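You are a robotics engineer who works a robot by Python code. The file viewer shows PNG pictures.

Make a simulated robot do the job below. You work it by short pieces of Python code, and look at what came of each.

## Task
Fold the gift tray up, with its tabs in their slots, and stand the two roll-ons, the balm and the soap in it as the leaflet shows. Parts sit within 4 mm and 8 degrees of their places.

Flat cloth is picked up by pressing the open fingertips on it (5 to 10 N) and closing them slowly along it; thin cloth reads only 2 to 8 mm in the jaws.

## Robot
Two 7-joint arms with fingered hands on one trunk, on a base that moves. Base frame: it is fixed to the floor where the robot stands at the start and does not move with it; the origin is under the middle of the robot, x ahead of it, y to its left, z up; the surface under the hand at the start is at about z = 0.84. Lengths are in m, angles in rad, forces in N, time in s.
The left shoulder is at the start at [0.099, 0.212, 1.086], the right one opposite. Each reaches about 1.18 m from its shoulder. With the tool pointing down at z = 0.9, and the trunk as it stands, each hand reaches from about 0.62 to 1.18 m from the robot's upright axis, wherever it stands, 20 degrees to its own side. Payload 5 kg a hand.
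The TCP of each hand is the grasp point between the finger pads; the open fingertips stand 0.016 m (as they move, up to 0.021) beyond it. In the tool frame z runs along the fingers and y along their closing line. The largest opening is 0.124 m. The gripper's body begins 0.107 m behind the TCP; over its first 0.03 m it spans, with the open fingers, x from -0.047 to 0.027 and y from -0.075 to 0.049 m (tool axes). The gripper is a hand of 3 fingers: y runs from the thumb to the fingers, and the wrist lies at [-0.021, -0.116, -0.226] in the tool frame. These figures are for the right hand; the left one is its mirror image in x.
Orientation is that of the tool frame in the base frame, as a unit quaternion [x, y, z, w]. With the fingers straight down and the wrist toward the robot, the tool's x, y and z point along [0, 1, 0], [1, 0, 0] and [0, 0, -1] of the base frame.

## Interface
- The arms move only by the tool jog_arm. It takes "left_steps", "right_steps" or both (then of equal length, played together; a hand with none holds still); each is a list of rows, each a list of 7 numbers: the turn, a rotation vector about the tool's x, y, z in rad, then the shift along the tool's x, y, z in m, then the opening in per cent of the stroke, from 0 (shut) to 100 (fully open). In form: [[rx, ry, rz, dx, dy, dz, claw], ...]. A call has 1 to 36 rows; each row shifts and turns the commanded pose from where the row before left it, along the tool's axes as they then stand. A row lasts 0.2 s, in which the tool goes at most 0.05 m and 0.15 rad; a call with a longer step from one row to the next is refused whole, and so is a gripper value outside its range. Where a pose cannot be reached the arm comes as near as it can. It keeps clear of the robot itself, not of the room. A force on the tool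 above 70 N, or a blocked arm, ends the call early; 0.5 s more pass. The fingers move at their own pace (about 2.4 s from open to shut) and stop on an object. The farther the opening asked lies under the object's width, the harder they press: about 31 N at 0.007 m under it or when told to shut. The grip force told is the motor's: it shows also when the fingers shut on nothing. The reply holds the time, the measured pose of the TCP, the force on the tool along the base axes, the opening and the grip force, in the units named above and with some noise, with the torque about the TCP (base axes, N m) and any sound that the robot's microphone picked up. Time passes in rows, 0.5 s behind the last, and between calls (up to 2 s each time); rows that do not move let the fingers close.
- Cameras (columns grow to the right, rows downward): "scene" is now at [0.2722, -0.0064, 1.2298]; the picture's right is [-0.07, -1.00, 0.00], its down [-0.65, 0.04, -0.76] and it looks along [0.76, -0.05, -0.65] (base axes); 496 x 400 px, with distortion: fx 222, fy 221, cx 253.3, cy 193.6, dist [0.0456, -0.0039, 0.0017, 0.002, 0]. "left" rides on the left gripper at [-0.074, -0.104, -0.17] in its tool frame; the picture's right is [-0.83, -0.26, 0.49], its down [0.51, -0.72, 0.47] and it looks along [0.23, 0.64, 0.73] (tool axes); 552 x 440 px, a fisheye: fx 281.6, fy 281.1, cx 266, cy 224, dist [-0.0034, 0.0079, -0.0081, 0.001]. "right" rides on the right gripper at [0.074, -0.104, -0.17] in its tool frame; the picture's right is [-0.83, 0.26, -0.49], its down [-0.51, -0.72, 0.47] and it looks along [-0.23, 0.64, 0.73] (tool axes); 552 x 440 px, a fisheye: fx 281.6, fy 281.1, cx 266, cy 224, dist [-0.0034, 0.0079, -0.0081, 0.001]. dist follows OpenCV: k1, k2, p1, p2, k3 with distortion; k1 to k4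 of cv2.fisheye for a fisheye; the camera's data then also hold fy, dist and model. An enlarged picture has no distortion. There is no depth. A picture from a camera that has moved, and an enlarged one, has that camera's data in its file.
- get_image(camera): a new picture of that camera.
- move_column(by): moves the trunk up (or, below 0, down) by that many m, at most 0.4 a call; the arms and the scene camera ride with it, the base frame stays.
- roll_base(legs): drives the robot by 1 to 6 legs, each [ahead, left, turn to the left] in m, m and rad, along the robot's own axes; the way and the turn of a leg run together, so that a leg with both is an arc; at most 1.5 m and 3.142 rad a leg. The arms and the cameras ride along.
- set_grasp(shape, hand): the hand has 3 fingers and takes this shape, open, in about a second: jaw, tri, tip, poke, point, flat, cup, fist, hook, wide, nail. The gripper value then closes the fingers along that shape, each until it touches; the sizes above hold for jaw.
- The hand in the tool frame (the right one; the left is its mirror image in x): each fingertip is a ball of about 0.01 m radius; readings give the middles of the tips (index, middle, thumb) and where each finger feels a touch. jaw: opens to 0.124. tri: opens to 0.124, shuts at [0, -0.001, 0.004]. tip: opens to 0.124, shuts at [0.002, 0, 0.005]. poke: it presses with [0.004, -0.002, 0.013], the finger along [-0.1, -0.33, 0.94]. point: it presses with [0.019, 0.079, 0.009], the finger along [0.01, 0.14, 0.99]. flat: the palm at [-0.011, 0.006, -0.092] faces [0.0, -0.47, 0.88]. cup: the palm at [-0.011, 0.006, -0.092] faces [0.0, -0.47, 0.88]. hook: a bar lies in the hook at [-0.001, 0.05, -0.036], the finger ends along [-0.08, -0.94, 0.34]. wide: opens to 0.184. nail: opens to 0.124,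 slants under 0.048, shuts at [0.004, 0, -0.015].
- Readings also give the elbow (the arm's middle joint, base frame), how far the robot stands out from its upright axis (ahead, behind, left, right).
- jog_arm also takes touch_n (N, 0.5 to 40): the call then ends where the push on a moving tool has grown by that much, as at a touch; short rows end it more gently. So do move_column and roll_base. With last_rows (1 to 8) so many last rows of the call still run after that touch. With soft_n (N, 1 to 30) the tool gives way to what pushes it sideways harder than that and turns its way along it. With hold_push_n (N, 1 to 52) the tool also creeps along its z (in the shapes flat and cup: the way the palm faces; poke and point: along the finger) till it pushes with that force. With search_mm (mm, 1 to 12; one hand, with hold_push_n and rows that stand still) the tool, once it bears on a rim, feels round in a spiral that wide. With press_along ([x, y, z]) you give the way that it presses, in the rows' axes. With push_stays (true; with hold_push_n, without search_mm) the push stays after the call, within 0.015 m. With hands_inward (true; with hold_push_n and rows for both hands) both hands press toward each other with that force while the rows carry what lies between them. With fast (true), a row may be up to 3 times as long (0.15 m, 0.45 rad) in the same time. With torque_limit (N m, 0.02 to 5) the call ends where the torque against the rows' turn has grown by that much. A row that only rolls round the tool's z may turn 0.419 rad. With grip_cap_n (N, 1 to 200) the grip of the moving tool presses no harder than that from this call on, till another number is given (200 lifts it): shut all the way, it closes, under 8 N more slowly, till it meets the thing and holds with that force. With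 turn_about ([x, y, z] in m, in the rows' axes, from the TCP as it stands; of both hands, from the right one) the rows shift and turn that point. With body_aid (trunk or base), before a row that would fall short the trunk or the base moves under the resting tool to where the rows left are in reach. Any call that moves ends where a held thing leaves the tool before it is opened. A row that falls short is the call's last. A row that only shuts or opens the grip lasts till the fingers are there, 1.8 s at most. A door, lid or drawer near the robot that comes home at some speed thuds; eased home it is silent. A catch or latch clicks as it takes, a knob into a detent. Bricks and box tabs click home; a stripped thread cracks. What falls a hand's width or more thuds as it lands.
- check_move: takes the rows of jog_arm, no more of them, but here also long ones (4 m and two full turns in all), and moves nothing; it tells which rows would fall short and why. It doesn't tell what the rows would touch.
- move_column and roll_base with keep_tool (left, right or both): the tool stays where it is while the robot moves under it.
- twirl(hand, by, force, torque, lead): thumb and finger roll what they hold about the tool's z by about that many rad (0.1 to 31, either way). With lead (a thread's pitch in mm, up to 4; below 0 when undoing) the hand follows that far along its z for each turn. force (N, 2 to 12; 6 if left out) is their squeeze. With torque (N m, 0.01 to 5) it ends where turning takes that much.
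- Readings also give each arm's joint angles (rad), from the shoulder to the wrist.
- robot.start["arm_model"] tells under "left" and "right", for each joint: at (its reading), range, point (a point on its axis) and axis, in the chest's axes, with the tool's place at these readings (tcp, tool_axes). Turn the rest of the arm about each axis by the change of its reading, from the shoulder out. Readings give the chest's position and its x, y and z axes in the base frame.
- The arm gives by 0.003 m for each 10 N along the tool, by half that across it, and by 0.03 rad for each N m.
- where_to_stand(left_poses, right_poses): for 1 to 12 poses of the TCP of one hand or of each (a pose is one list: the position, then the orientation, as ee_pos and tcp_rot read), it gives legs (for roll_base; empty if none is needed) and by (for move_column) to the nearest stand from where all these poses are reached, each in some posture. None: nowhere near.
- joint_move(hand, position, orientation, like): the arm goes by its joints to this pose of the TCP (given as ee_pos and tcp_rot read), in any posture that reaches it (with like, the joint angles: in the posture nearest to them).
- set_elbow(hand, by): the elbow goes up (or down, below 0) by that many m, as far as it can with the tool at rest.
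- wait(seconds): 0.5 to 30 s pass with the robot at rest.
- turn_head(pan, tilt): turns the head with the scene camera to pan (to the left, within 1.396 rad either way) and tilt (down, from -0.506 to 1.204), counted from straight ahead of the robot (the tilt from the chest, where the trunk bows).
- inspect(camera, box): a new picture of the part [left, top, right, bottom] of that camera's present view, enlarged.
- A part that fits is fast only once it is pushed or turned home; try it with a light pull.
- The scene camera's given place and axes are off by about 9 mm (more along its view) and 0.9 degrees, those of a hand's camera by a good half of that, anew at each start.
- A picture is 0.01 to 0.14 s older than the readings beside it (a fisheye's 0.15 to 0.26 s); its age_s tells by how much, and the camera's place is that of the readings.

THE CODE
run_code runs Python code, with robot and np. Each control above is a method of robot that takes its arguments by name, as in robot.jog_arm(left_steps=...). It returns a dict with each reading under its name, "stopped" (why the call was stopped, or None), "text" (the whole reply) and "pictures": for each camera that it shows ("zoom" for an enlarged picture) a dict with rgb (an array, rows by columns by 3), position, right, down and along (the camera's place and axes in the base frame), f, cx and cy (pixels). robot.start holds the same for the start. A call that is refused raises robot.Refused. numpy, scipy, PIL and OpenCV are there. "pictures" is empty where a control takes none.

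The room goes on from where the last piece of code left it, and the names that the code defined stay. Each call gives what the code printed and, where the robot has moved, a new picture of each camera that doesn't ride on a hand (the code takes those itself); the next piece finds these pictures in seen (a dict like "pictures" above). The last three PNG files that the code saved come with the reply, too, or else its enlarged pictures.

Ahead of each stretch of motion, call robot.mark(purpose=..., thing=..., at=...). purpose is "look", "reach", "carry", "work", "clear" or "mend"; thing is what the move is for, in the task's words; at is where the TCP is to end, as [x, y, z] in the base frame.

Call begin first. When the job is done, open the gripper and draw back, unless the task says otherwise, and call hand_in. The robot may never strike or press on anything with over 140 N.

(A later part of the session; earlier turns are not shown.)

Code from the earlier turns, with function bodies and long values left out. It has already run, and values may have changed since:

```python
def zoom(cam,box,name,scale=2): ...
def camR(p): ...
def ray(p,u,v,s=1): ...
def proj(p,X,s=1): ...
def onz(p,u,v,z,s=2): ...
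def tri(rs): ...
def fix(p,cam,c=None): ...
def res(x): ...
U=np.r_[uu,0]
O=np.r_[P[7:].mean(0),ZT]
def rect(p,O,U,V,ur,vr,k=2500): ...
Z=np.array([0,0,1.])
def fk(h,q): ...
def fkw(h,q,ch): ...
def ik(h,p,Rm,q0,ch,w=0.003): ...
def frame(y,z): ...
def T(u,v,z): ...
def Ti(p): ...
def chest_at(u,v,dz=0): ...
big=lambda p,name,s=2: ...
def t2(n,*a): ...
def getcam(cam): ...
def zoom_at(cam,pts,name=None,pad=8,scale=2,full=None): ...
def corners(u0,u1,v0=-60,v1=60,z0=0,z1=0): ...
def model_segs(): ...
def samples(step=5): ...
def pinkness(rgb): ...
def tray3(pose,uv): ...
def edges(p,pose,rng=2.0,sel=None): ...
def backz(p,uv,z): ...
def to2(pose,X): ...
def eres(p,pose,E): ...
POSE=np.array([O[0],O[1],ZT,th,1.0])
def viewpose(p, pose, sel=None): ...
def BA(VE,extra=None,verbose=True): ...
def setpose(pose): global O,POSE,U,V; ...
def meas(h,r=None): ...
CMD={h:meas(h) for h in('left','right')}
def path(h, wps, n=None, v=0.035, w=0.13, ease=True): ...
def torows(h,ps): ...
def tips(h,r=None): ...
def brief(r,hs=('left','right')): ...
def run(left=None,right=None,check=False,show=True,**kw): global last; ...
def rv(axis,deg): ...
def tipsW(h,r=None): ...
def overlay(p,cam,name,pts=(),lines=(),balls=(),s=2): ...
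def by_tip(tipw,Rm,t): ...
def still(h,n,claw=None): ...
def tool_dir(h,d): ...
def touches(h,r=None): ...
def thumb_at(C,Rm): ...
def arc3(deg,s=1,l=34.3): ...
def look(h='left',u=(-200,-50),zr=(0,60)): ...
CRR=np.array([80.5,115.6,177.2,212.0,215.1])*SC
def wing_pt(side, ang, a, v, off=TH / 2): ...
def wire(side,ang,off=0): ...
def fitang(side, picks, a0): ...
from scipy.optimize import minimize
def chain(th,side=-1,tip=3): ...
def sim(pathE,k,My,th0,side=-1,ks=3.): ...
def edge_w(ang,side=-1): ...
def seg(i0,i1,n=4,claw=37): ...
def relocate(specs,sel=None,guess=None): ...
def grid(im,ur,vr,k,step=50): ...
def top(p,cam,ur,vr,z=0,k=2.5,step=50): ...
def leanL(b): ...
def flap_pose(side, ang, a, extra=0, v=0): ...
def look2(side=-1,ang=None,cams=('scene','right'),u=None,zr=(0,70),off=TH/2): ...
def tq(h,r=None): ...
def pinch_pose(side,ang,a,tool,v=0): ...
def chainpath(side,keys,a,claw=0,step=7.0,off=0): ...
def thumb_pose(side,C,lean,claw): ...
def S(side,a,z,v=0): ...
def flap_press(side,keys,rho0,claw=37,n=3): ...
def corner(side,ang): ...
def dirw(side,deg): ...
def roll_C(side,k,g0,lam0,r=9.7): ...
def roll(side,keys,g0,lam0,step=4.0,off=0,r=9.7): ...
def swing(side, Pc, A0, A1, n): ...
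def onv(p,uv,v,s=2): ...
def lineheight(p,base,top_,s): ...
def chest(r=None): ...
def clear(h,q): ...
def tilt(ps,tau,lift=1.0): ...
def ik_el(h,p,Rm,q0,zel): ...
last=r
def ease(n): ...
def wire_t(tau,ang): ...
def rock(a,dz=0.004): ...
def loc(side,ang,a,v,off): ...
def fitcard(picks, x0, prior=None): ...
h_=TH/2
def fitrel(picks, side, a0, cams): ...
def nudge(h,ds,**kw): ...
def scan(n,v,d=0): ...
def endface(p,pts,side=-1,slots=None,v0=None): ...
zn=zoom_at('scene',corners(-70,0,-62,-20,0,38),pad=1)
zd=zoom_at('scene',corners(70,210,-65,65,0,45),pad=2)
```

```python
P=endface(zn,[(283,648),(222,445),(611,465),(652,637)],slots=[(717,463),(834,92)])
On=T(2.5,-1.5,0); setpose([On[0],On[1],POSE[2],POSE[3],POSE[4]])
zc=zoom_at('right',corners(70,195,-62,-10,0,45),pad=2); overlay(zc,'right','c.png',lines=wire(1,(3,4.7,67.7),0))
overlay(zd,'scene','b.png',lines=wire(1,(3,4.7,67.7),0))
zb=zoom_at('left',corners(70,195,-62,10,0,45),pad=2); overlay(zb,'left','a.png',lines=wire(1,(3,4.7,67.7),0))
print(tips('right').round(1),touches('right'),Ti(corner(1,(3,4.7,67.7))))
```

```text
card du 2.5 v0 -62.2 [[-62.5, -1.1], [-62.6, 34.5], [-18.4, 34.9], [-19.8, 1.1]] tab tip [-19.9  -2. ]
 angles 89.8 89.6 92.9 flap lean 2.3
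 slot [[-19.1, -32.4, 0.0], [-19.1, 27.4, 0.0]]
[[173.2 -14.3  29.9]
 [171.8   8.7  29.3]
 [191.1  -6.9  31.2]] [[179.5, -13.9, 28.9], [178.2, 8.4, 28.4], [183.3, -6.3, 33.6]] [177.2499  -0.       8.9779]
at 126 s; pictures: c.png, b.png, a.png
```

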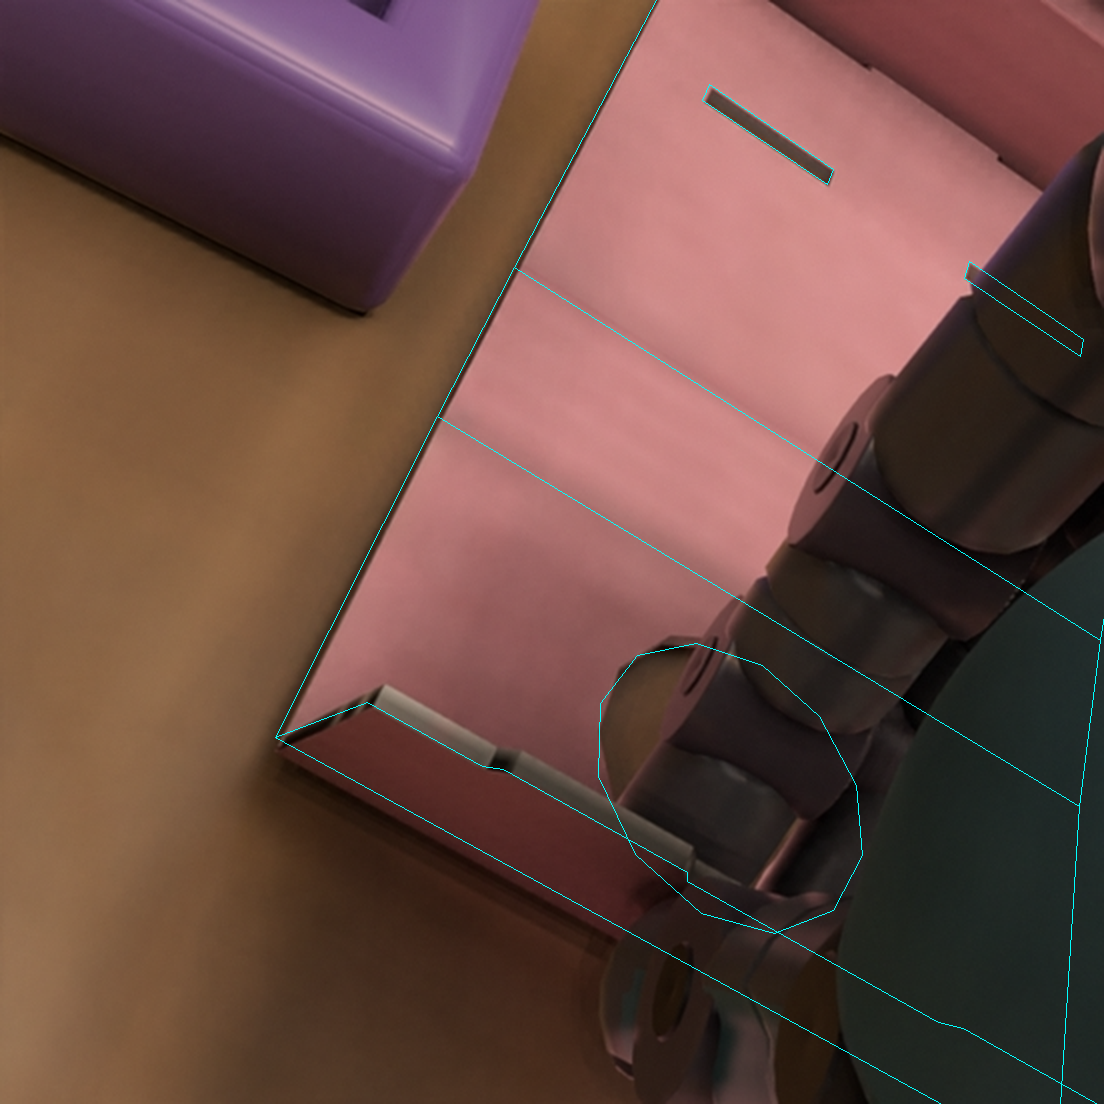

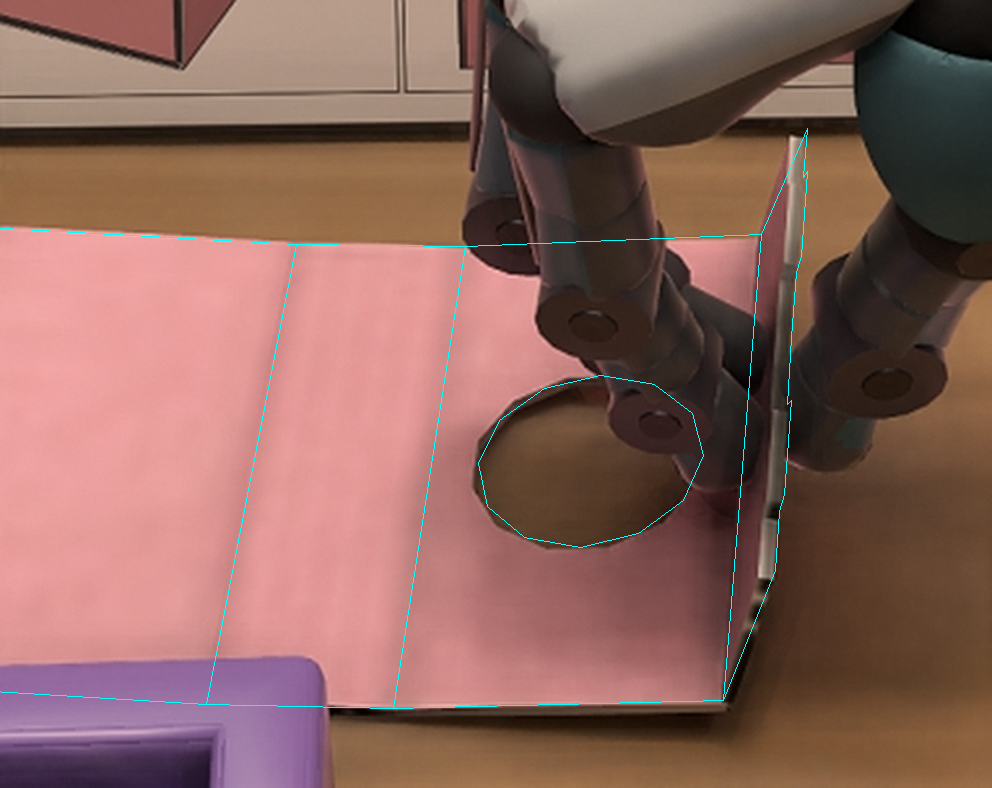

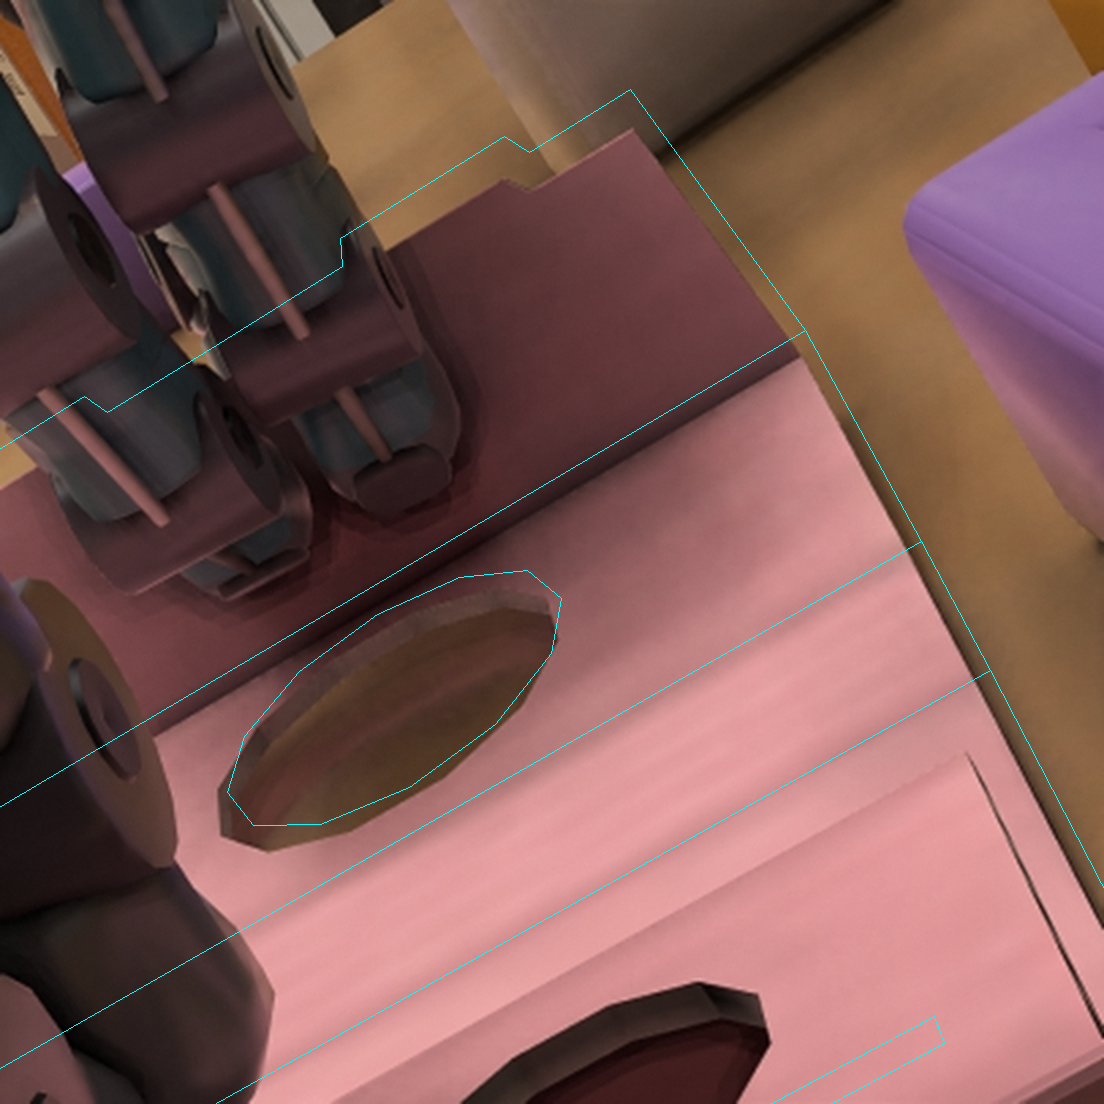

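```python
pm,Rm=meas('right'); CMD['right']=(pm+Z*(-0.0005),Rm)
k0=(2.5,4.2,72,0); off=CMD['right'][0]-pinch_pose(1,k0[:3],22.7,0)[0]; print('off',Ti(O+off).round(1))
def chain2(keys,ns):
    ps=[]
    for a,b,n in zip(keys[:-1],keys[1:],ns):
        for t in ease(n):
            k=np.array(a)*(1-t)+np.array(b)*t; p,R_=pinch_pose(1,k[:3],22.7,k[3]); ps.append((p+off,R_,0))
    return ps
ps=chain2([k0,(22,34,42,18),(10,17,45,-8)],[8,7])
sv=CMD['right']; CMD['right']=ps[-1][:2]
pre_=thumb_pose(1,wing_pt(1,(8,14,36),CRR[2]+29,-3,-16),-22,37)
ps+=path('right',[pre_],n=5)
CMD['right']=sv
for a in ps: print(Ti(a[0]).round(1),Ti(a[0]+a[1]@np.array([0,-(a[2]*0.00062+0.011),0.0035])).round(1),round(a[2]))
q=np.array(last['right_joint angles'])
for i in (7,14,19):
    q,e=ik('right',ps[i][0],ps[i][1],q,chest()); print(q.round(2),round(e,4),clear('right',q))
run(right=ps,check=True)
```

```text
off [-4.3 -7.9  0.6]
[177.4  -7.9  39.6] [188.5  -7.9  36.4] 0
[174.7  -7.9  47.4] [185.9  -7.9  44.7] 0
[170.7  -7.9  56.2] [182.   -7.9  53.9] 0
[165.4  -7.9  65. ] [176.8  -7.9  63.3] 0
[159.2  -7.9  73.3] [170.7  -7.9  72.1] 0
[152.5  -7.9  80.3] [164.1  -7.9  79.6] 0
[146.2  -7.9  85.9] [157.8  -7.9  85.6] 0
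[141.1  -7.9  89.7] [152.6  -7.9  89.8] 0
[145.4  -7.9  87.1] [156.9  -7.9  86.6] 0
[150.9  -7.9  83.4] [162.4  -7.9  82.1] 0
[156.9  -7.9  78.6] [168.3  -7.9  76.5] 0
[162.8  -7.9  73.1] [173.9  -7.9  70.1] 0
[168.   -7.9  67.4] [178.9  -7.9  63.7] 0
[172.2  -7.9  62.2] [182.9  -7.9  57.7] 0
[175.2  -7.9  58. ] [185.6  -7.9  53. ] 0
[174.7  -7.1  58.2] [188.5  -7.1  52.1] 6
[173.9  -6.   58.4] [192.3  -6.   50.4] 14
[173.1  -4.9  58.6] [196.2  -4.9  48. ] 23
[172.3  -3.8  58.8] [199.6  -3.8  45.3] 31
[171.8  -3.   59. ] [201.9  -3.   43. ] 37
[ 1.77  0.5  -1.68  1.49 -1.52  1.1   2.67] 0.0 (array([ 563., -197.,  419.]), {'purple': 291, 'wax': 319, 'cap': 283, 'sleeve': 186, 'green': 319})
[ 1.51  0.71 -1.45  1.55 -1.29  0.82  2.28] 0.0001 (array([ 663., -259.,  338.]), {'purple': 175, 'wax': 220, 'cap': 181, 'sleeve': 105, 'green': 206})
[ 1.34  0.74 -1.27  1.51 -1.07  0.79  2.  ] 0.0 (array([ 676., -290.,  288.]), {'purple': 127, 'wax': 182, 'cap': 139, 'sleeve': 65, 'green': 164})
20 rows: every row is in reach
right fingertips at the last pose, as now bent (base frame): [[0.734, 0.075, 0.9], [0.755, 0.066, 0.9], [0.733, 0.056, 0.895]]
at 126 s; pictures: scene
```

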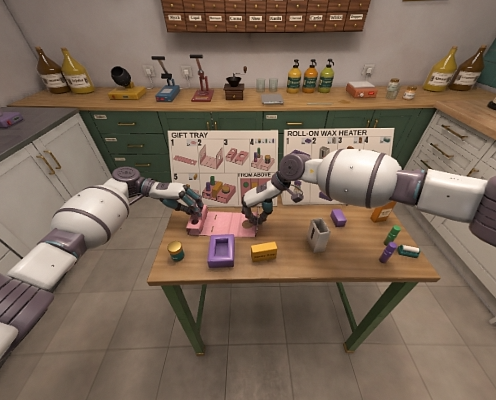

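```python
robot.mark(purpose='work',thing='right wing of the gift tray, creasing its folds',at=[float(a) for a in ps[-1][0]])
r=run(right=ps)
zd=zoom_at('scene',corners(70,210,-65,65,0,65),pad=2); overlay(zd,'scene','b.png',lines=wire(1,(8,14,36),0))
zc=zoom_at('right',corners(70,200,-62,-10,0,60),pad=2); overlay(zc,'right','c.png',lines=wire(1,(8,14,36),0))
zn=zoom_at('scene',corners(-70,0,-62,-20,0,38),pad=1); big(zn,'a.png')
```

```text
t 131.3 stopped: None
left tcp [-41.1   1.7  48.5] cmd [-40.7   2.   49.7] rot err [-0.  -0.1  0. ] F(u,v,z) [-1.5 -0.7 15.8] open 0.0 grip 15.2 
   tips [[-29.6, -6.9, 49.3], [-35.4, 17.4, 47.6], [-41.2, 1.8, 46.9]] q [ 1.13  0.52 -0.67  0.96  2.1  -1.54 -1.61] elbow [-252. -415.  205.]
right tcp [171.5  -2.4  57.9] cmd [171.8  -3.   59. ] rot err [-0.2  0.5  0.1] F(u,v,z) [-0.2  0.4 -0.2] open 0.0453 grip 0.1 
   tips [[139.9, -10.2, 64.7], [138.1, 12.7, 65.1], [201.5, -2.5, 41.6]] q [ 1.36  0.73 -1.3   1.5  -1.05  0.78  2.  ] elbow [ 672. -286.  294.]
  >> left_still pressing with: 16
  >> left_touch: [-, -, [-0.0033, 0.0017, 0.0084]]
  >> right joints allow a turn about the tool's z of: [0.349, -6.283]
at 131 s; pictures: scene, b.png, c.png, a.png
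```

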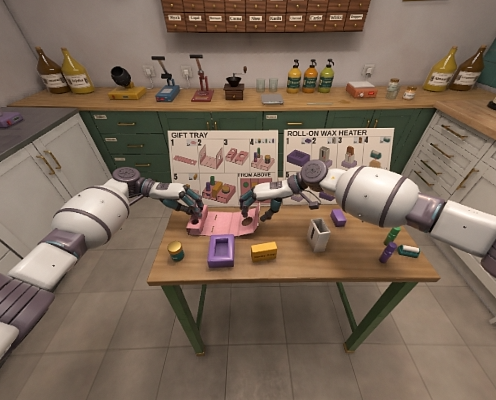

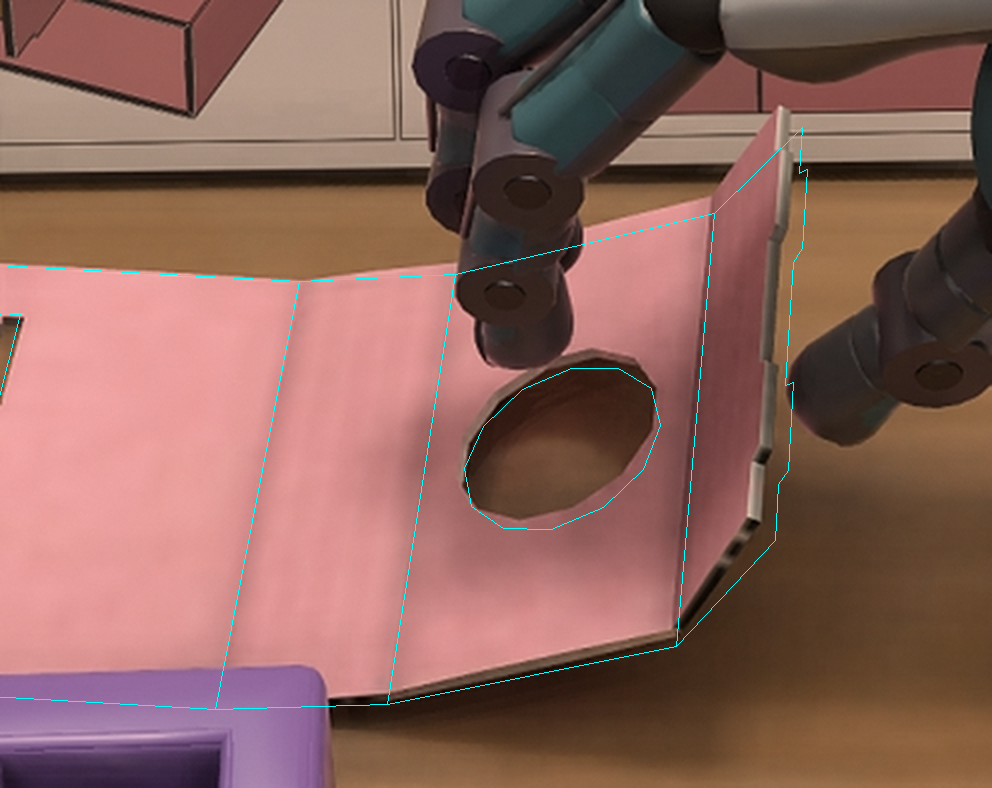

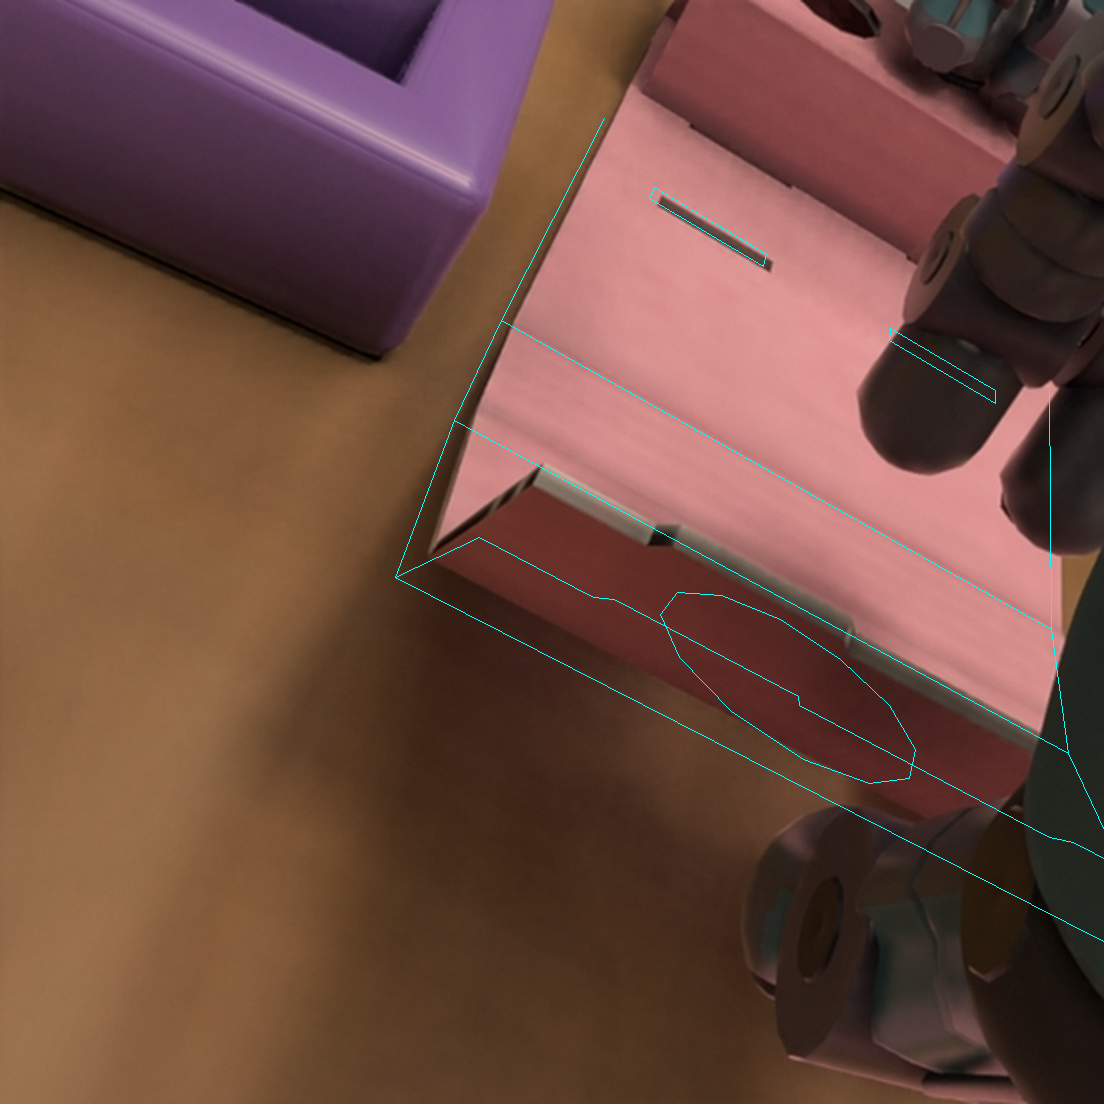

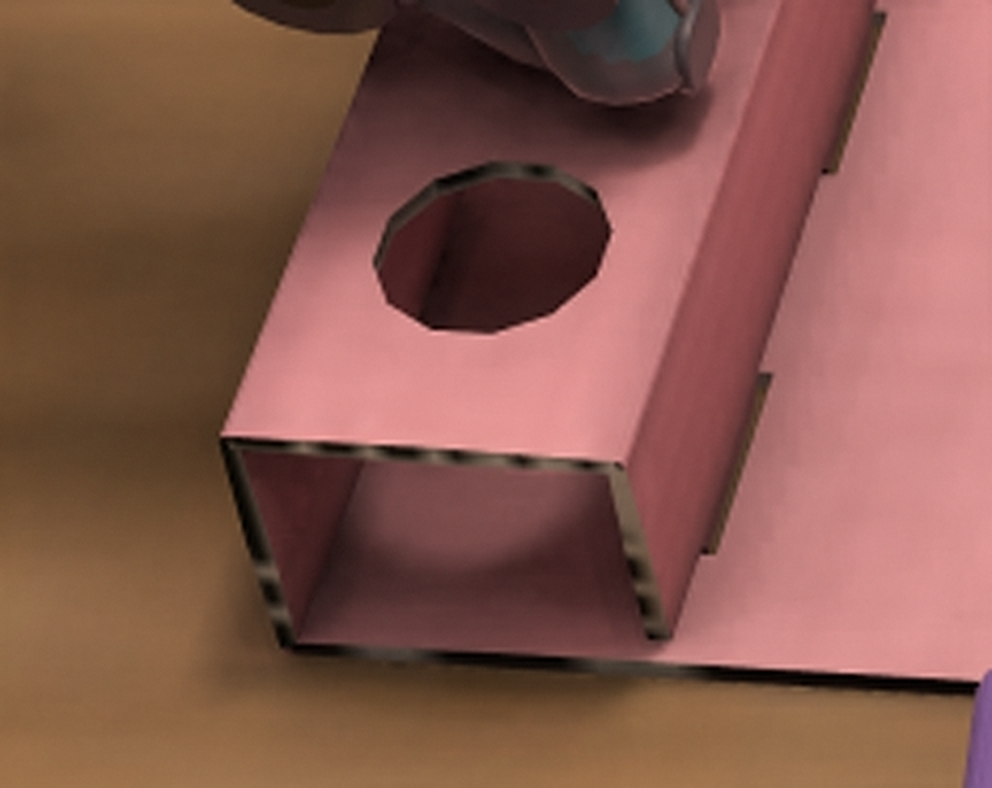

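```python
P=endface(zn,[(291,646),(229,444),(617,465),(659,636)],slots=[(727,463),(843,92)])
pk=[(zd,'scene',(388,698),1,CRR[1],-59.7,0),(zd,'scene',(676,635),1,CRR[2],-59.7,0),(zd,'scene',(753,528),1,CRR[3],-56.8,0),(zd,'scene',(712,197),1,CRR[2],59.7,h_/2),(zd,'scene',(784,108),1,CRR[3],56.8,0),(zd,'scene',(300,282),1,CRR[0],59.7,h_),(zd,'scene',(560,436),1,147.7,0,h_/2),
(zc,'right',(432,550),1,CRR[2],-59.7,0),(zc,'right',(538,473),1,CRR[3],-56.8,0),(zc,'right',(715,234),1,18.8,-30,h_),(zc,'right',(851,636),1,CRR[4],-18.5,0),(zc,'right',(678,538),1,CRR[4],-41.5,0)]
xa=fitrel(pk,1,[9,15,38],['scene','right'])
```

```text
card du 1.0 v0 -60.3 [[-62.5, -1.1], [-62.8, 34.3], [-18.7, 34.6], [-20.0, 0.9]] tab tip [-20.1  -2.2]
 angles 89.6 90.2 92.3 flap lean 2.1
 slot [[-18.7, -30.8, 0.0], [-18.8, 29.0, 0.0]]
[14.7  8.5 41.3  0.9 -1.7  0.2  2. ]
res [[-0.3, 0.1], [-0.4, 0.2], [0.4, -1.3], [-0.1, 0.6], [0.2, -0.1], [0.6, 0.3], [-0.3, 0.1], [-0.1, 0.3], [0.0, 0.4], [0.4, -0.3], [0.3, -0.2], [-0.5, -0.3]]
tab tip [188.1   0.   66.5] corner [171.7  -0.   32.1]
at 131 s; pictures: none, as the robot has not moved
```

```python
pm,Rm=meas('right'); CMD['right']=(pm+Z*0.0005,CMD['right'][1])
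kp2=[(14.7,8.5,41.3,-22),(12,9,75,-20),(8,8,105,-16),(4,5,135,-11),(1,2,157,-7),(0,0,170,-4)]
fp=flap_press(1,kp2,30,claw=37,n=3)
sl=np.interp(np.arange(len(fp)),[9,14],[0,4]); dn=np.interp(np.arange(len(fp)),[9,14],[0,1.5])
fp=[(p+U*(0.5-s)/1000-Z*d/1000,R_,c) for (p,R_,c),s,d in zip(fp,sl,dn)]
c0=thumb_pose(1,wing_pt(1,kp2[0][:3],CRR[2]+30,0,-11.5)+U*0.0005,-22,37)
ps=path('right',[c0],n=2,ease=False)+fp
for a in ps: print(Ti(a[0]+a[1]@np.array([0,-(a[2]*0.00062+0.011),0.0035])).round(1),Ti(a[0]+a[1]@np.array([0,(a[2]*0.00062+0.011),0.0045])).round(1))
robot.mark(purpose='work',thing='right flap, creased right over',at=[float(a) for a in ps[-1][0]])
r=run(right=ps)
print(touches('right'))
zd=zoom_at('scene',corners(110,190,-65,65,0,25),pad=2); overlay(zd,'scene','b.png',lines=wire(1,(0,0,171),0))
zc=zoom_at('right',corners(110,185,-62,-10,0,20),pad=2); overlay(zc,'right','c.png',lines=wire(1,(0,0,171),0))
zn=zoom_at('scene',corners(-70,0,-62,-20,0,38),pad=1); big(zn,'a.png')
```

```text
[198.6  -1.2  48.4] [135.3  -1.2  72.9]
[195.5   0.   54.3] [132.2   0.   78.8]
[190.2  -0.   55.5] [126.6  -0.   79.2]
[185.7   0.   55.3] [121.9   0.   78.3]
[181.4   0.   54.2] [117.3  -0.   76.4]
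[178.7   0.   51.4] [114.1  -0.   72.1]
[176.1   0.   48.1] [111.    0.   67.4]
[173.8  -0.   44.4] [108.3  -0.   62.2]
[172.3   0.   40.1] [106.2   0.   55.9]
[171.    0.   35.7] [104.6   0.   49.6]
[169.9   0.   31.2] [103.1   0.   43.2]
[169.2   0.   27.6] [102.1   0.   38. ]
[167.6   0.   23.7] [100.3  -0.   32.5]
[166.1   0.   19.7] [98.6  0.  27. ]
[164.8  -0.   17.6] [97.2  0.  23.7]
[163.5  -0.   15.3] [95.8 -0.  20.2]
[162.1   0.   12.9] [94.4  0.  16.6]
t 135.1 stopped: None
left tcp [-41.3   1.6  48.3] cmd [-40.7   2.   49.7] rot err [-0.  -0.1  0. ] F(u,v,z) [-2.7 -0.8 16.3] open 0.0 grip 15.1 
   tips [[-29.8, -7.0, 49.1], [-35.6, 17.3, 47.4], [-41.5, 1.3, 47.8]] q [ 1.13  0.52 -0.67  0.96  2.09 -1.54 -1.61] elbow [-252. -415.  205.]
right tcp [130.    0.   20.9] cmd [128.5   0.   18.8] rot err [-0.1 -0.1  0.1] F(u,v,z) [4.7 0.3 1.5] open 0.0479 grip 0.2 
   tips [[97.8, -7.9, 17.8], [95.9, 15.0, 17.8], [164.5, 0.3, 15.3]] q [ 1.55  0.59 -1.55  1.45 -1.34  0.8   2.34] elbow [ 611. -234.  337.]
  >> left_still pressing with: 16
  >> left_touch: [-, -, [-0.0013, 0.0008, 0.008]]
  >> right_touch: [-, -, [0.0005, -0.0354, -0.0259]]
  >> right joints allow a turn about the tool's z of: [0.349, -5.934]
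[None, None, [167.0, -0.5, 44.3]]
at 135 s; pictures: scene, b.png, c.png, a.png
```

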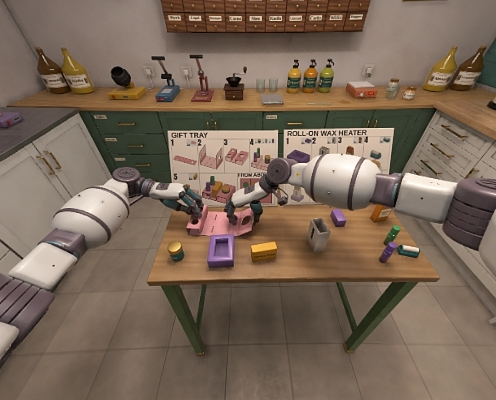

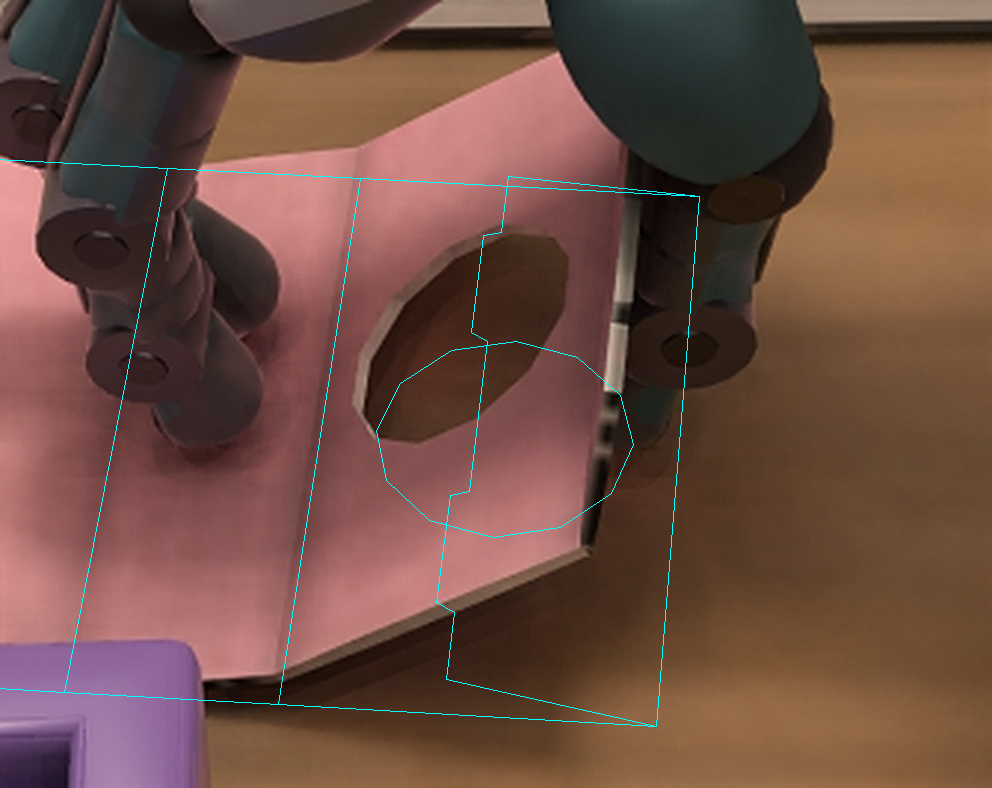

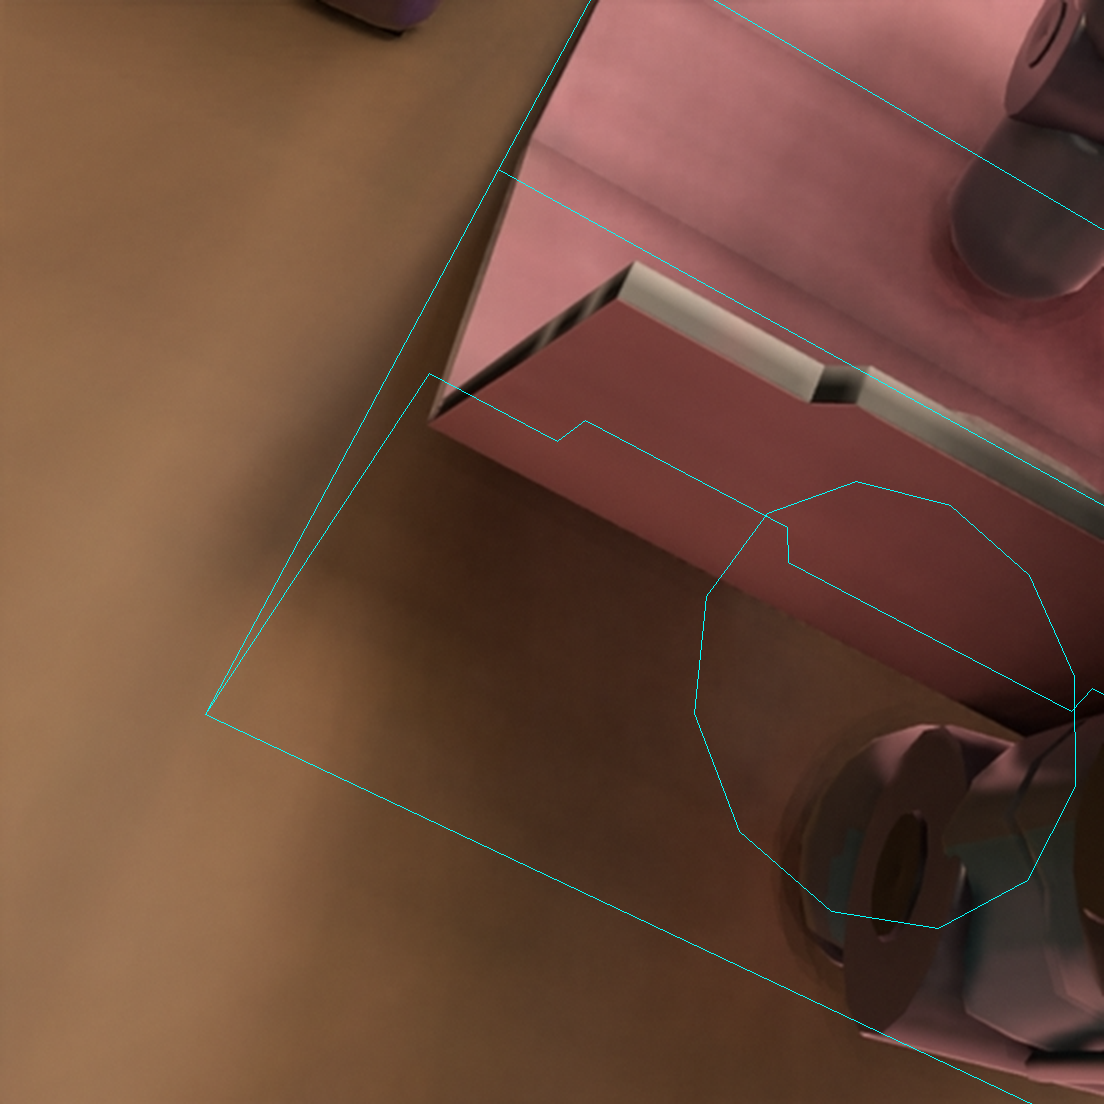

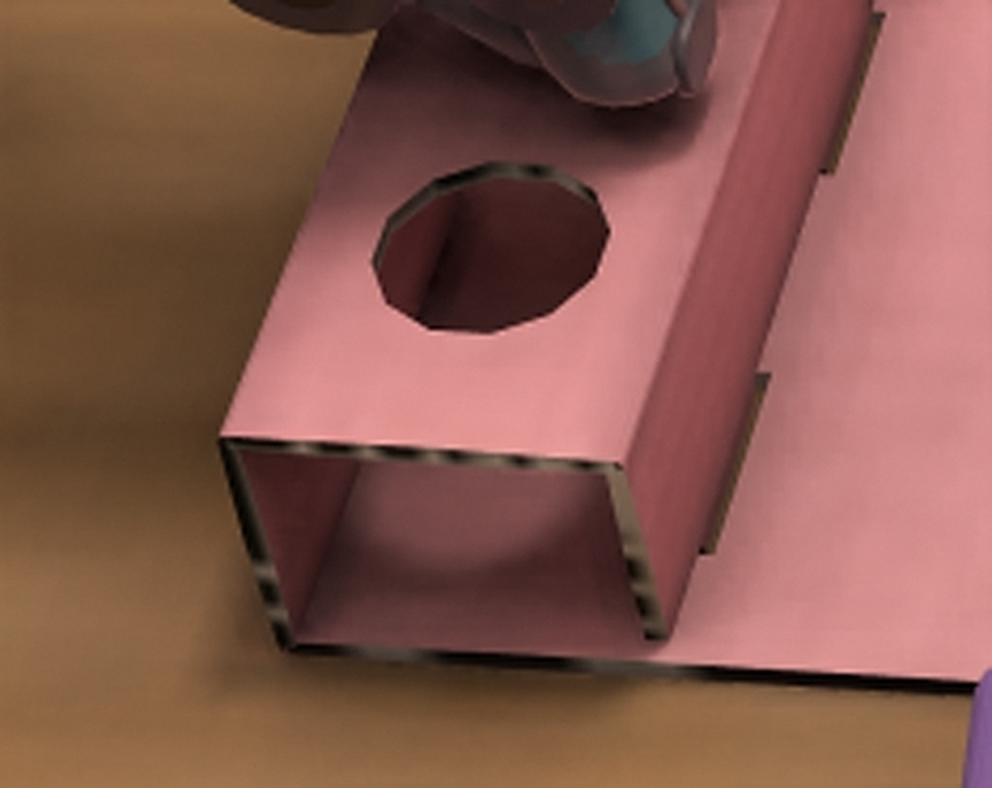

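```python
pk=[(zd,'scene',(279,679),1,CRR[1],-59.7,0),(zd,'scene',(588,551),1,CRR[2],-59.7,0),(zd,'scene',(612,392),1,CRR[4],-41.5,0),(zd,'scene',(358,148),1,CRR[1],59.7,h_),(zd,'scene',(463,335),1,147.7,0,h_/2),
(zc,'right',(433,418),1,CRR[2],-59.7,0),(zc,'right',(627,281),1,CRR[3],-56.8,0),(zc,'right',(863,385),1,CRR[4],-41.5,0),(zc,'right',(533,135),1,CRR[1],-59.7,h_)]
xa=fitang(1,pk,np.array([12,28,45.]))
print(Ti(corner(1,xa)).round(1),Ti(wing_pt(1,xa,CRR[3],0,0)).round(1))
from scipy.optimize import minimize
Lk=np.array([35.2,61.9,34.9])
def pts2(th):
    a=np.radians(np.cumsum(th)); return np.array([80.8,-1.15])+np.cumsum(np.c_[Lk*np.cos(a),Lk*np.sin(a)],axis=0)
def simul(edges,th,mx,My=90.):
    out=[]; th=np.array(th,float); mx=np.array(mx,float)
    for E in edges:
        rest=0.53*(mx-7); 
        def en(t):
            k=My/(mx-rest); tt=np.minimum(t,mx); return (0.5*k*(tt-rest)**2+My*np.maximum(t-mx,0)+0.1*np.maximum(t-mx,0)**2).sum()/1000
        s=minimize(en,th,constraints=[{'type':'eq','fun':lambda t:pts2(t)[2]-E},{'type':'ineq','fun':lambda t:pts2(t)[:2,1]+1.2}],method='SLSQP')
        th=s.x; M=np.where(th<mx,My*(th-rest)/(mx-rest),My); P=np.vstack([[80.8,-1.15],pts2(th)[:2]]); r=E-P
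        A=np.c_[-r[:,1],r[:,0]]; F=np.linalg.lstsq(A,M,rcond=None)[0]; mx=np.maximum(mx,th)
        out.append((th.round(0).tolist(),round(float(np.degrees(np.arctan2(-F[1],-F[0])))),round(float(np.linalg.norm(F)),1)))
    return out
keys=np.array([(14.7,11.5,45),(13,13,75),(10,11,105),(5,6,135),(1,2,157)])
ed=[pts2(a*(1-t)+b*t)[2] for a,b in zip(keys[:-1],keys[1:]) for t in (1/3,2/3,1)]
for e,o in zip(ed,simul(ed,keys[0],(34.7,28.7,92))): print(e.round(),o)
```

```text
Traceback (most recent call last):
  File "code101", line 4, in <module>
    xa=fitang(1,pk,np.array([12,28,45.]))
  File "code24", line 25, in fitang
    s=least_squares(f,np.array(a0,float)); print('angles',s.x.round(1),'res',s.fun[:-3].round(0)); return s.x
  File "code24", line 24, in <lambda>
    f=lambda x:np.concatenate([proj(fix(p,c),wing_pt(side,x,a,v,o),2)[0]-np.array(uv) for p,c,uv,a,v,o in picks]+[(x-a0)*0.01])
                                                                                          ^^^^^^^^^^^^
ValueError: too many values to unpack (expected 6)
at 135 s; pictures: none, as the robot has not moved
```

```python
xa=fitang(1,[(p,c,uv,a,v,o) for p,c,uv,s,a,v,o in pk],np.array([12,28,45.]))
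print(Ti(corner(1,xa)).round(1),Ti(wing_pt(1,xa,CRR[3],0,0)).round(1))
from scipy.optimize import minimize
Lk=np.array([35.2,61.9,34.9])
def pts2(th):
    a=np.radians(np.cumsum(th)); return np.array([80.8,-1.15])+np.cumsum(np.c_[Lk*np.cos(a),Lk*np.sin(a)],axis=0)
def simul(edges,th,mx,My=90.):
    out=[]; th=np.array(th,float); mx=np.array(mx,float)
    for E in edges:
        rest=0.53*(mx-7)
        def en(t):
            k=My/(mx-rest); tt=np.minimum(t,mx); return (0.5*k*(tt-rest)**2+My*np.maximum(t-mx,0)+0.1*np.maximum(t-mx,0)**2).sum()/1000
        s=minimize(en,th,constraints=[{'type':'eq','fun':lambda t:pts2(t)[2]-E},{'type':'ineq','fun':lambda t:pts2(t)[:2,1]+1.2}],method='SLSQP')
        th=s.x; M=np.where(th<mx,My*(th-rest)/(mx-rest),My); P=np.vstack([[80.8,-1.15],pts2(th)[:2]]); r=E-P
        A=np.c_[-r[:,1],r[:,0]]; F=np.linalg.lstsq(A,M,rcond=None)[0]; mx=np.maximum(mx,th)
        out.append((th.round(0).tolist(),round(float(np.degrees(np.arctan2(-F[1],-F[0])))),round(float(np.linalg.norm(F)),1)))
    return out
keys=np.array([(14.7,11.5,45),(13,13,75),(10,11,105),(5,6,135),(1,2,157)])
ed=[pts2(a*(1-t)+b*t)[2] for a,b in zip(keys[:-1],keys[1:]) for t in (1/3,2/3,1)]
for e,o in zip(ed,simul(ed,keys[0],(34.7,28.7,92))): print(e.round(),o)
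```

```text
angles [ 9.4 25.6 49.6] res [ -5.   3.  -3.   8.   4. -82.  -3.   4.   1.   5. -16.   1. -16.  -5. -24.  -9.  -9.  -1.]
[166.2  -0.   40.1] [169.5  -0.   74.8]
[176.  69.] ([14.0, 13.0, 55.0], 39, 0.8)
[170.  69.] ([13.0, 14.0, 64.0], 42, 1.4)
[164.  68.] ([11.0, 15.0, 74.0], 44, 1.9)
[160.  65.] ([10.0, 16.0, 83.0], 45, 2.3)
[156.  60.] ([8.0, 17.0, 92.0], 46, 2.7)
[153.  55.] ([7.0, 16.0, 102.0], 47, 2.6)
[151.  48.] ([5.0, 15.0, 112.0], 47, 2.6)
[149.  41.] ([3.0, 13.0, 122.0], 46, 2.6)
[148.  33.] ([1.0, 12.0, 132.0], 46, 2.6)
[147.  27.] ([-0.0, 10.0, 140.0], 45, 2.6)
[146.  21.] ([-0.0, 7.0, 148.0], 44, 2.6)
[145.  15.] ([-0.0, 4.0, 156.0], 42, 2.6)
at 135 s; pictures: none, as the robot has not moved
```

```python
wl=[thumb_pose(1,T(C[0],0,C[1]),l,37) for C,l in (((176,21),-12),((190,32),-19),((200,52),-22),((200,75),-22))]
ps=path('right',wl,n=8)
robot.mark(purpose='mend',thing='free edge of the right flap',at=[float(a) for a in ps[-1][0]])
r=run(right=ps)
zd=zoom_at('scene',corners(100,210,-65,65,0,75),pad=2); overlay(zd,'scene','b.png',lines=wire(1,(14,10,42),0))
zc=zoom_at('right',corners(100,200,-62,10,0,75),pad=2); overlay(zc,'right','c.png',lines=wire(1,(14,10,42),0))
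```

```text
t 137.1 stopped: None
left tcp [-41.5   1.6  48. ] cmd [-40.7   2.   49.7] rot err [-0.  -0.1  0. ] F(u,v,z) [-2.8 -0.6 15.4] open 0.0 grip 14.9 
   tips [[-30.0, -7.0, 48.8], [-35.8, 17.3, 47.1], [-40.6, 1.9, 48.8]] q [ 1.13  0.52 -0.67  0.96  2.09 -1.54 -1.61] elbow [-252. -415.  205.]
right tcp [170.3   0.4  91.6] cmd [169.8  -0.   91. ] rot err [-0.1  0.2  0.1] F(u,v,z) [-0.5 -0.5 -0.2] open 0.0437 grip 0.1 
   tips [[138.7, -7.4, 98.6], [136.9, 15.4, 99.0], [200.0, 0.2, 75.0]] q [ 1.41  0.75 -1.31  1.53 -1.05  0.78  2.05] elbow [ 679. -281.  311.]
  >> left_still pressing with: 16
  >> left_touch: [-, -, [-0.0022, 0.0014, 0.0076]]
  >> right joints allow a turn about the tool's z of: [0.349, -6.283]
at 137 s; pictures: scene, b.png, c.png
```

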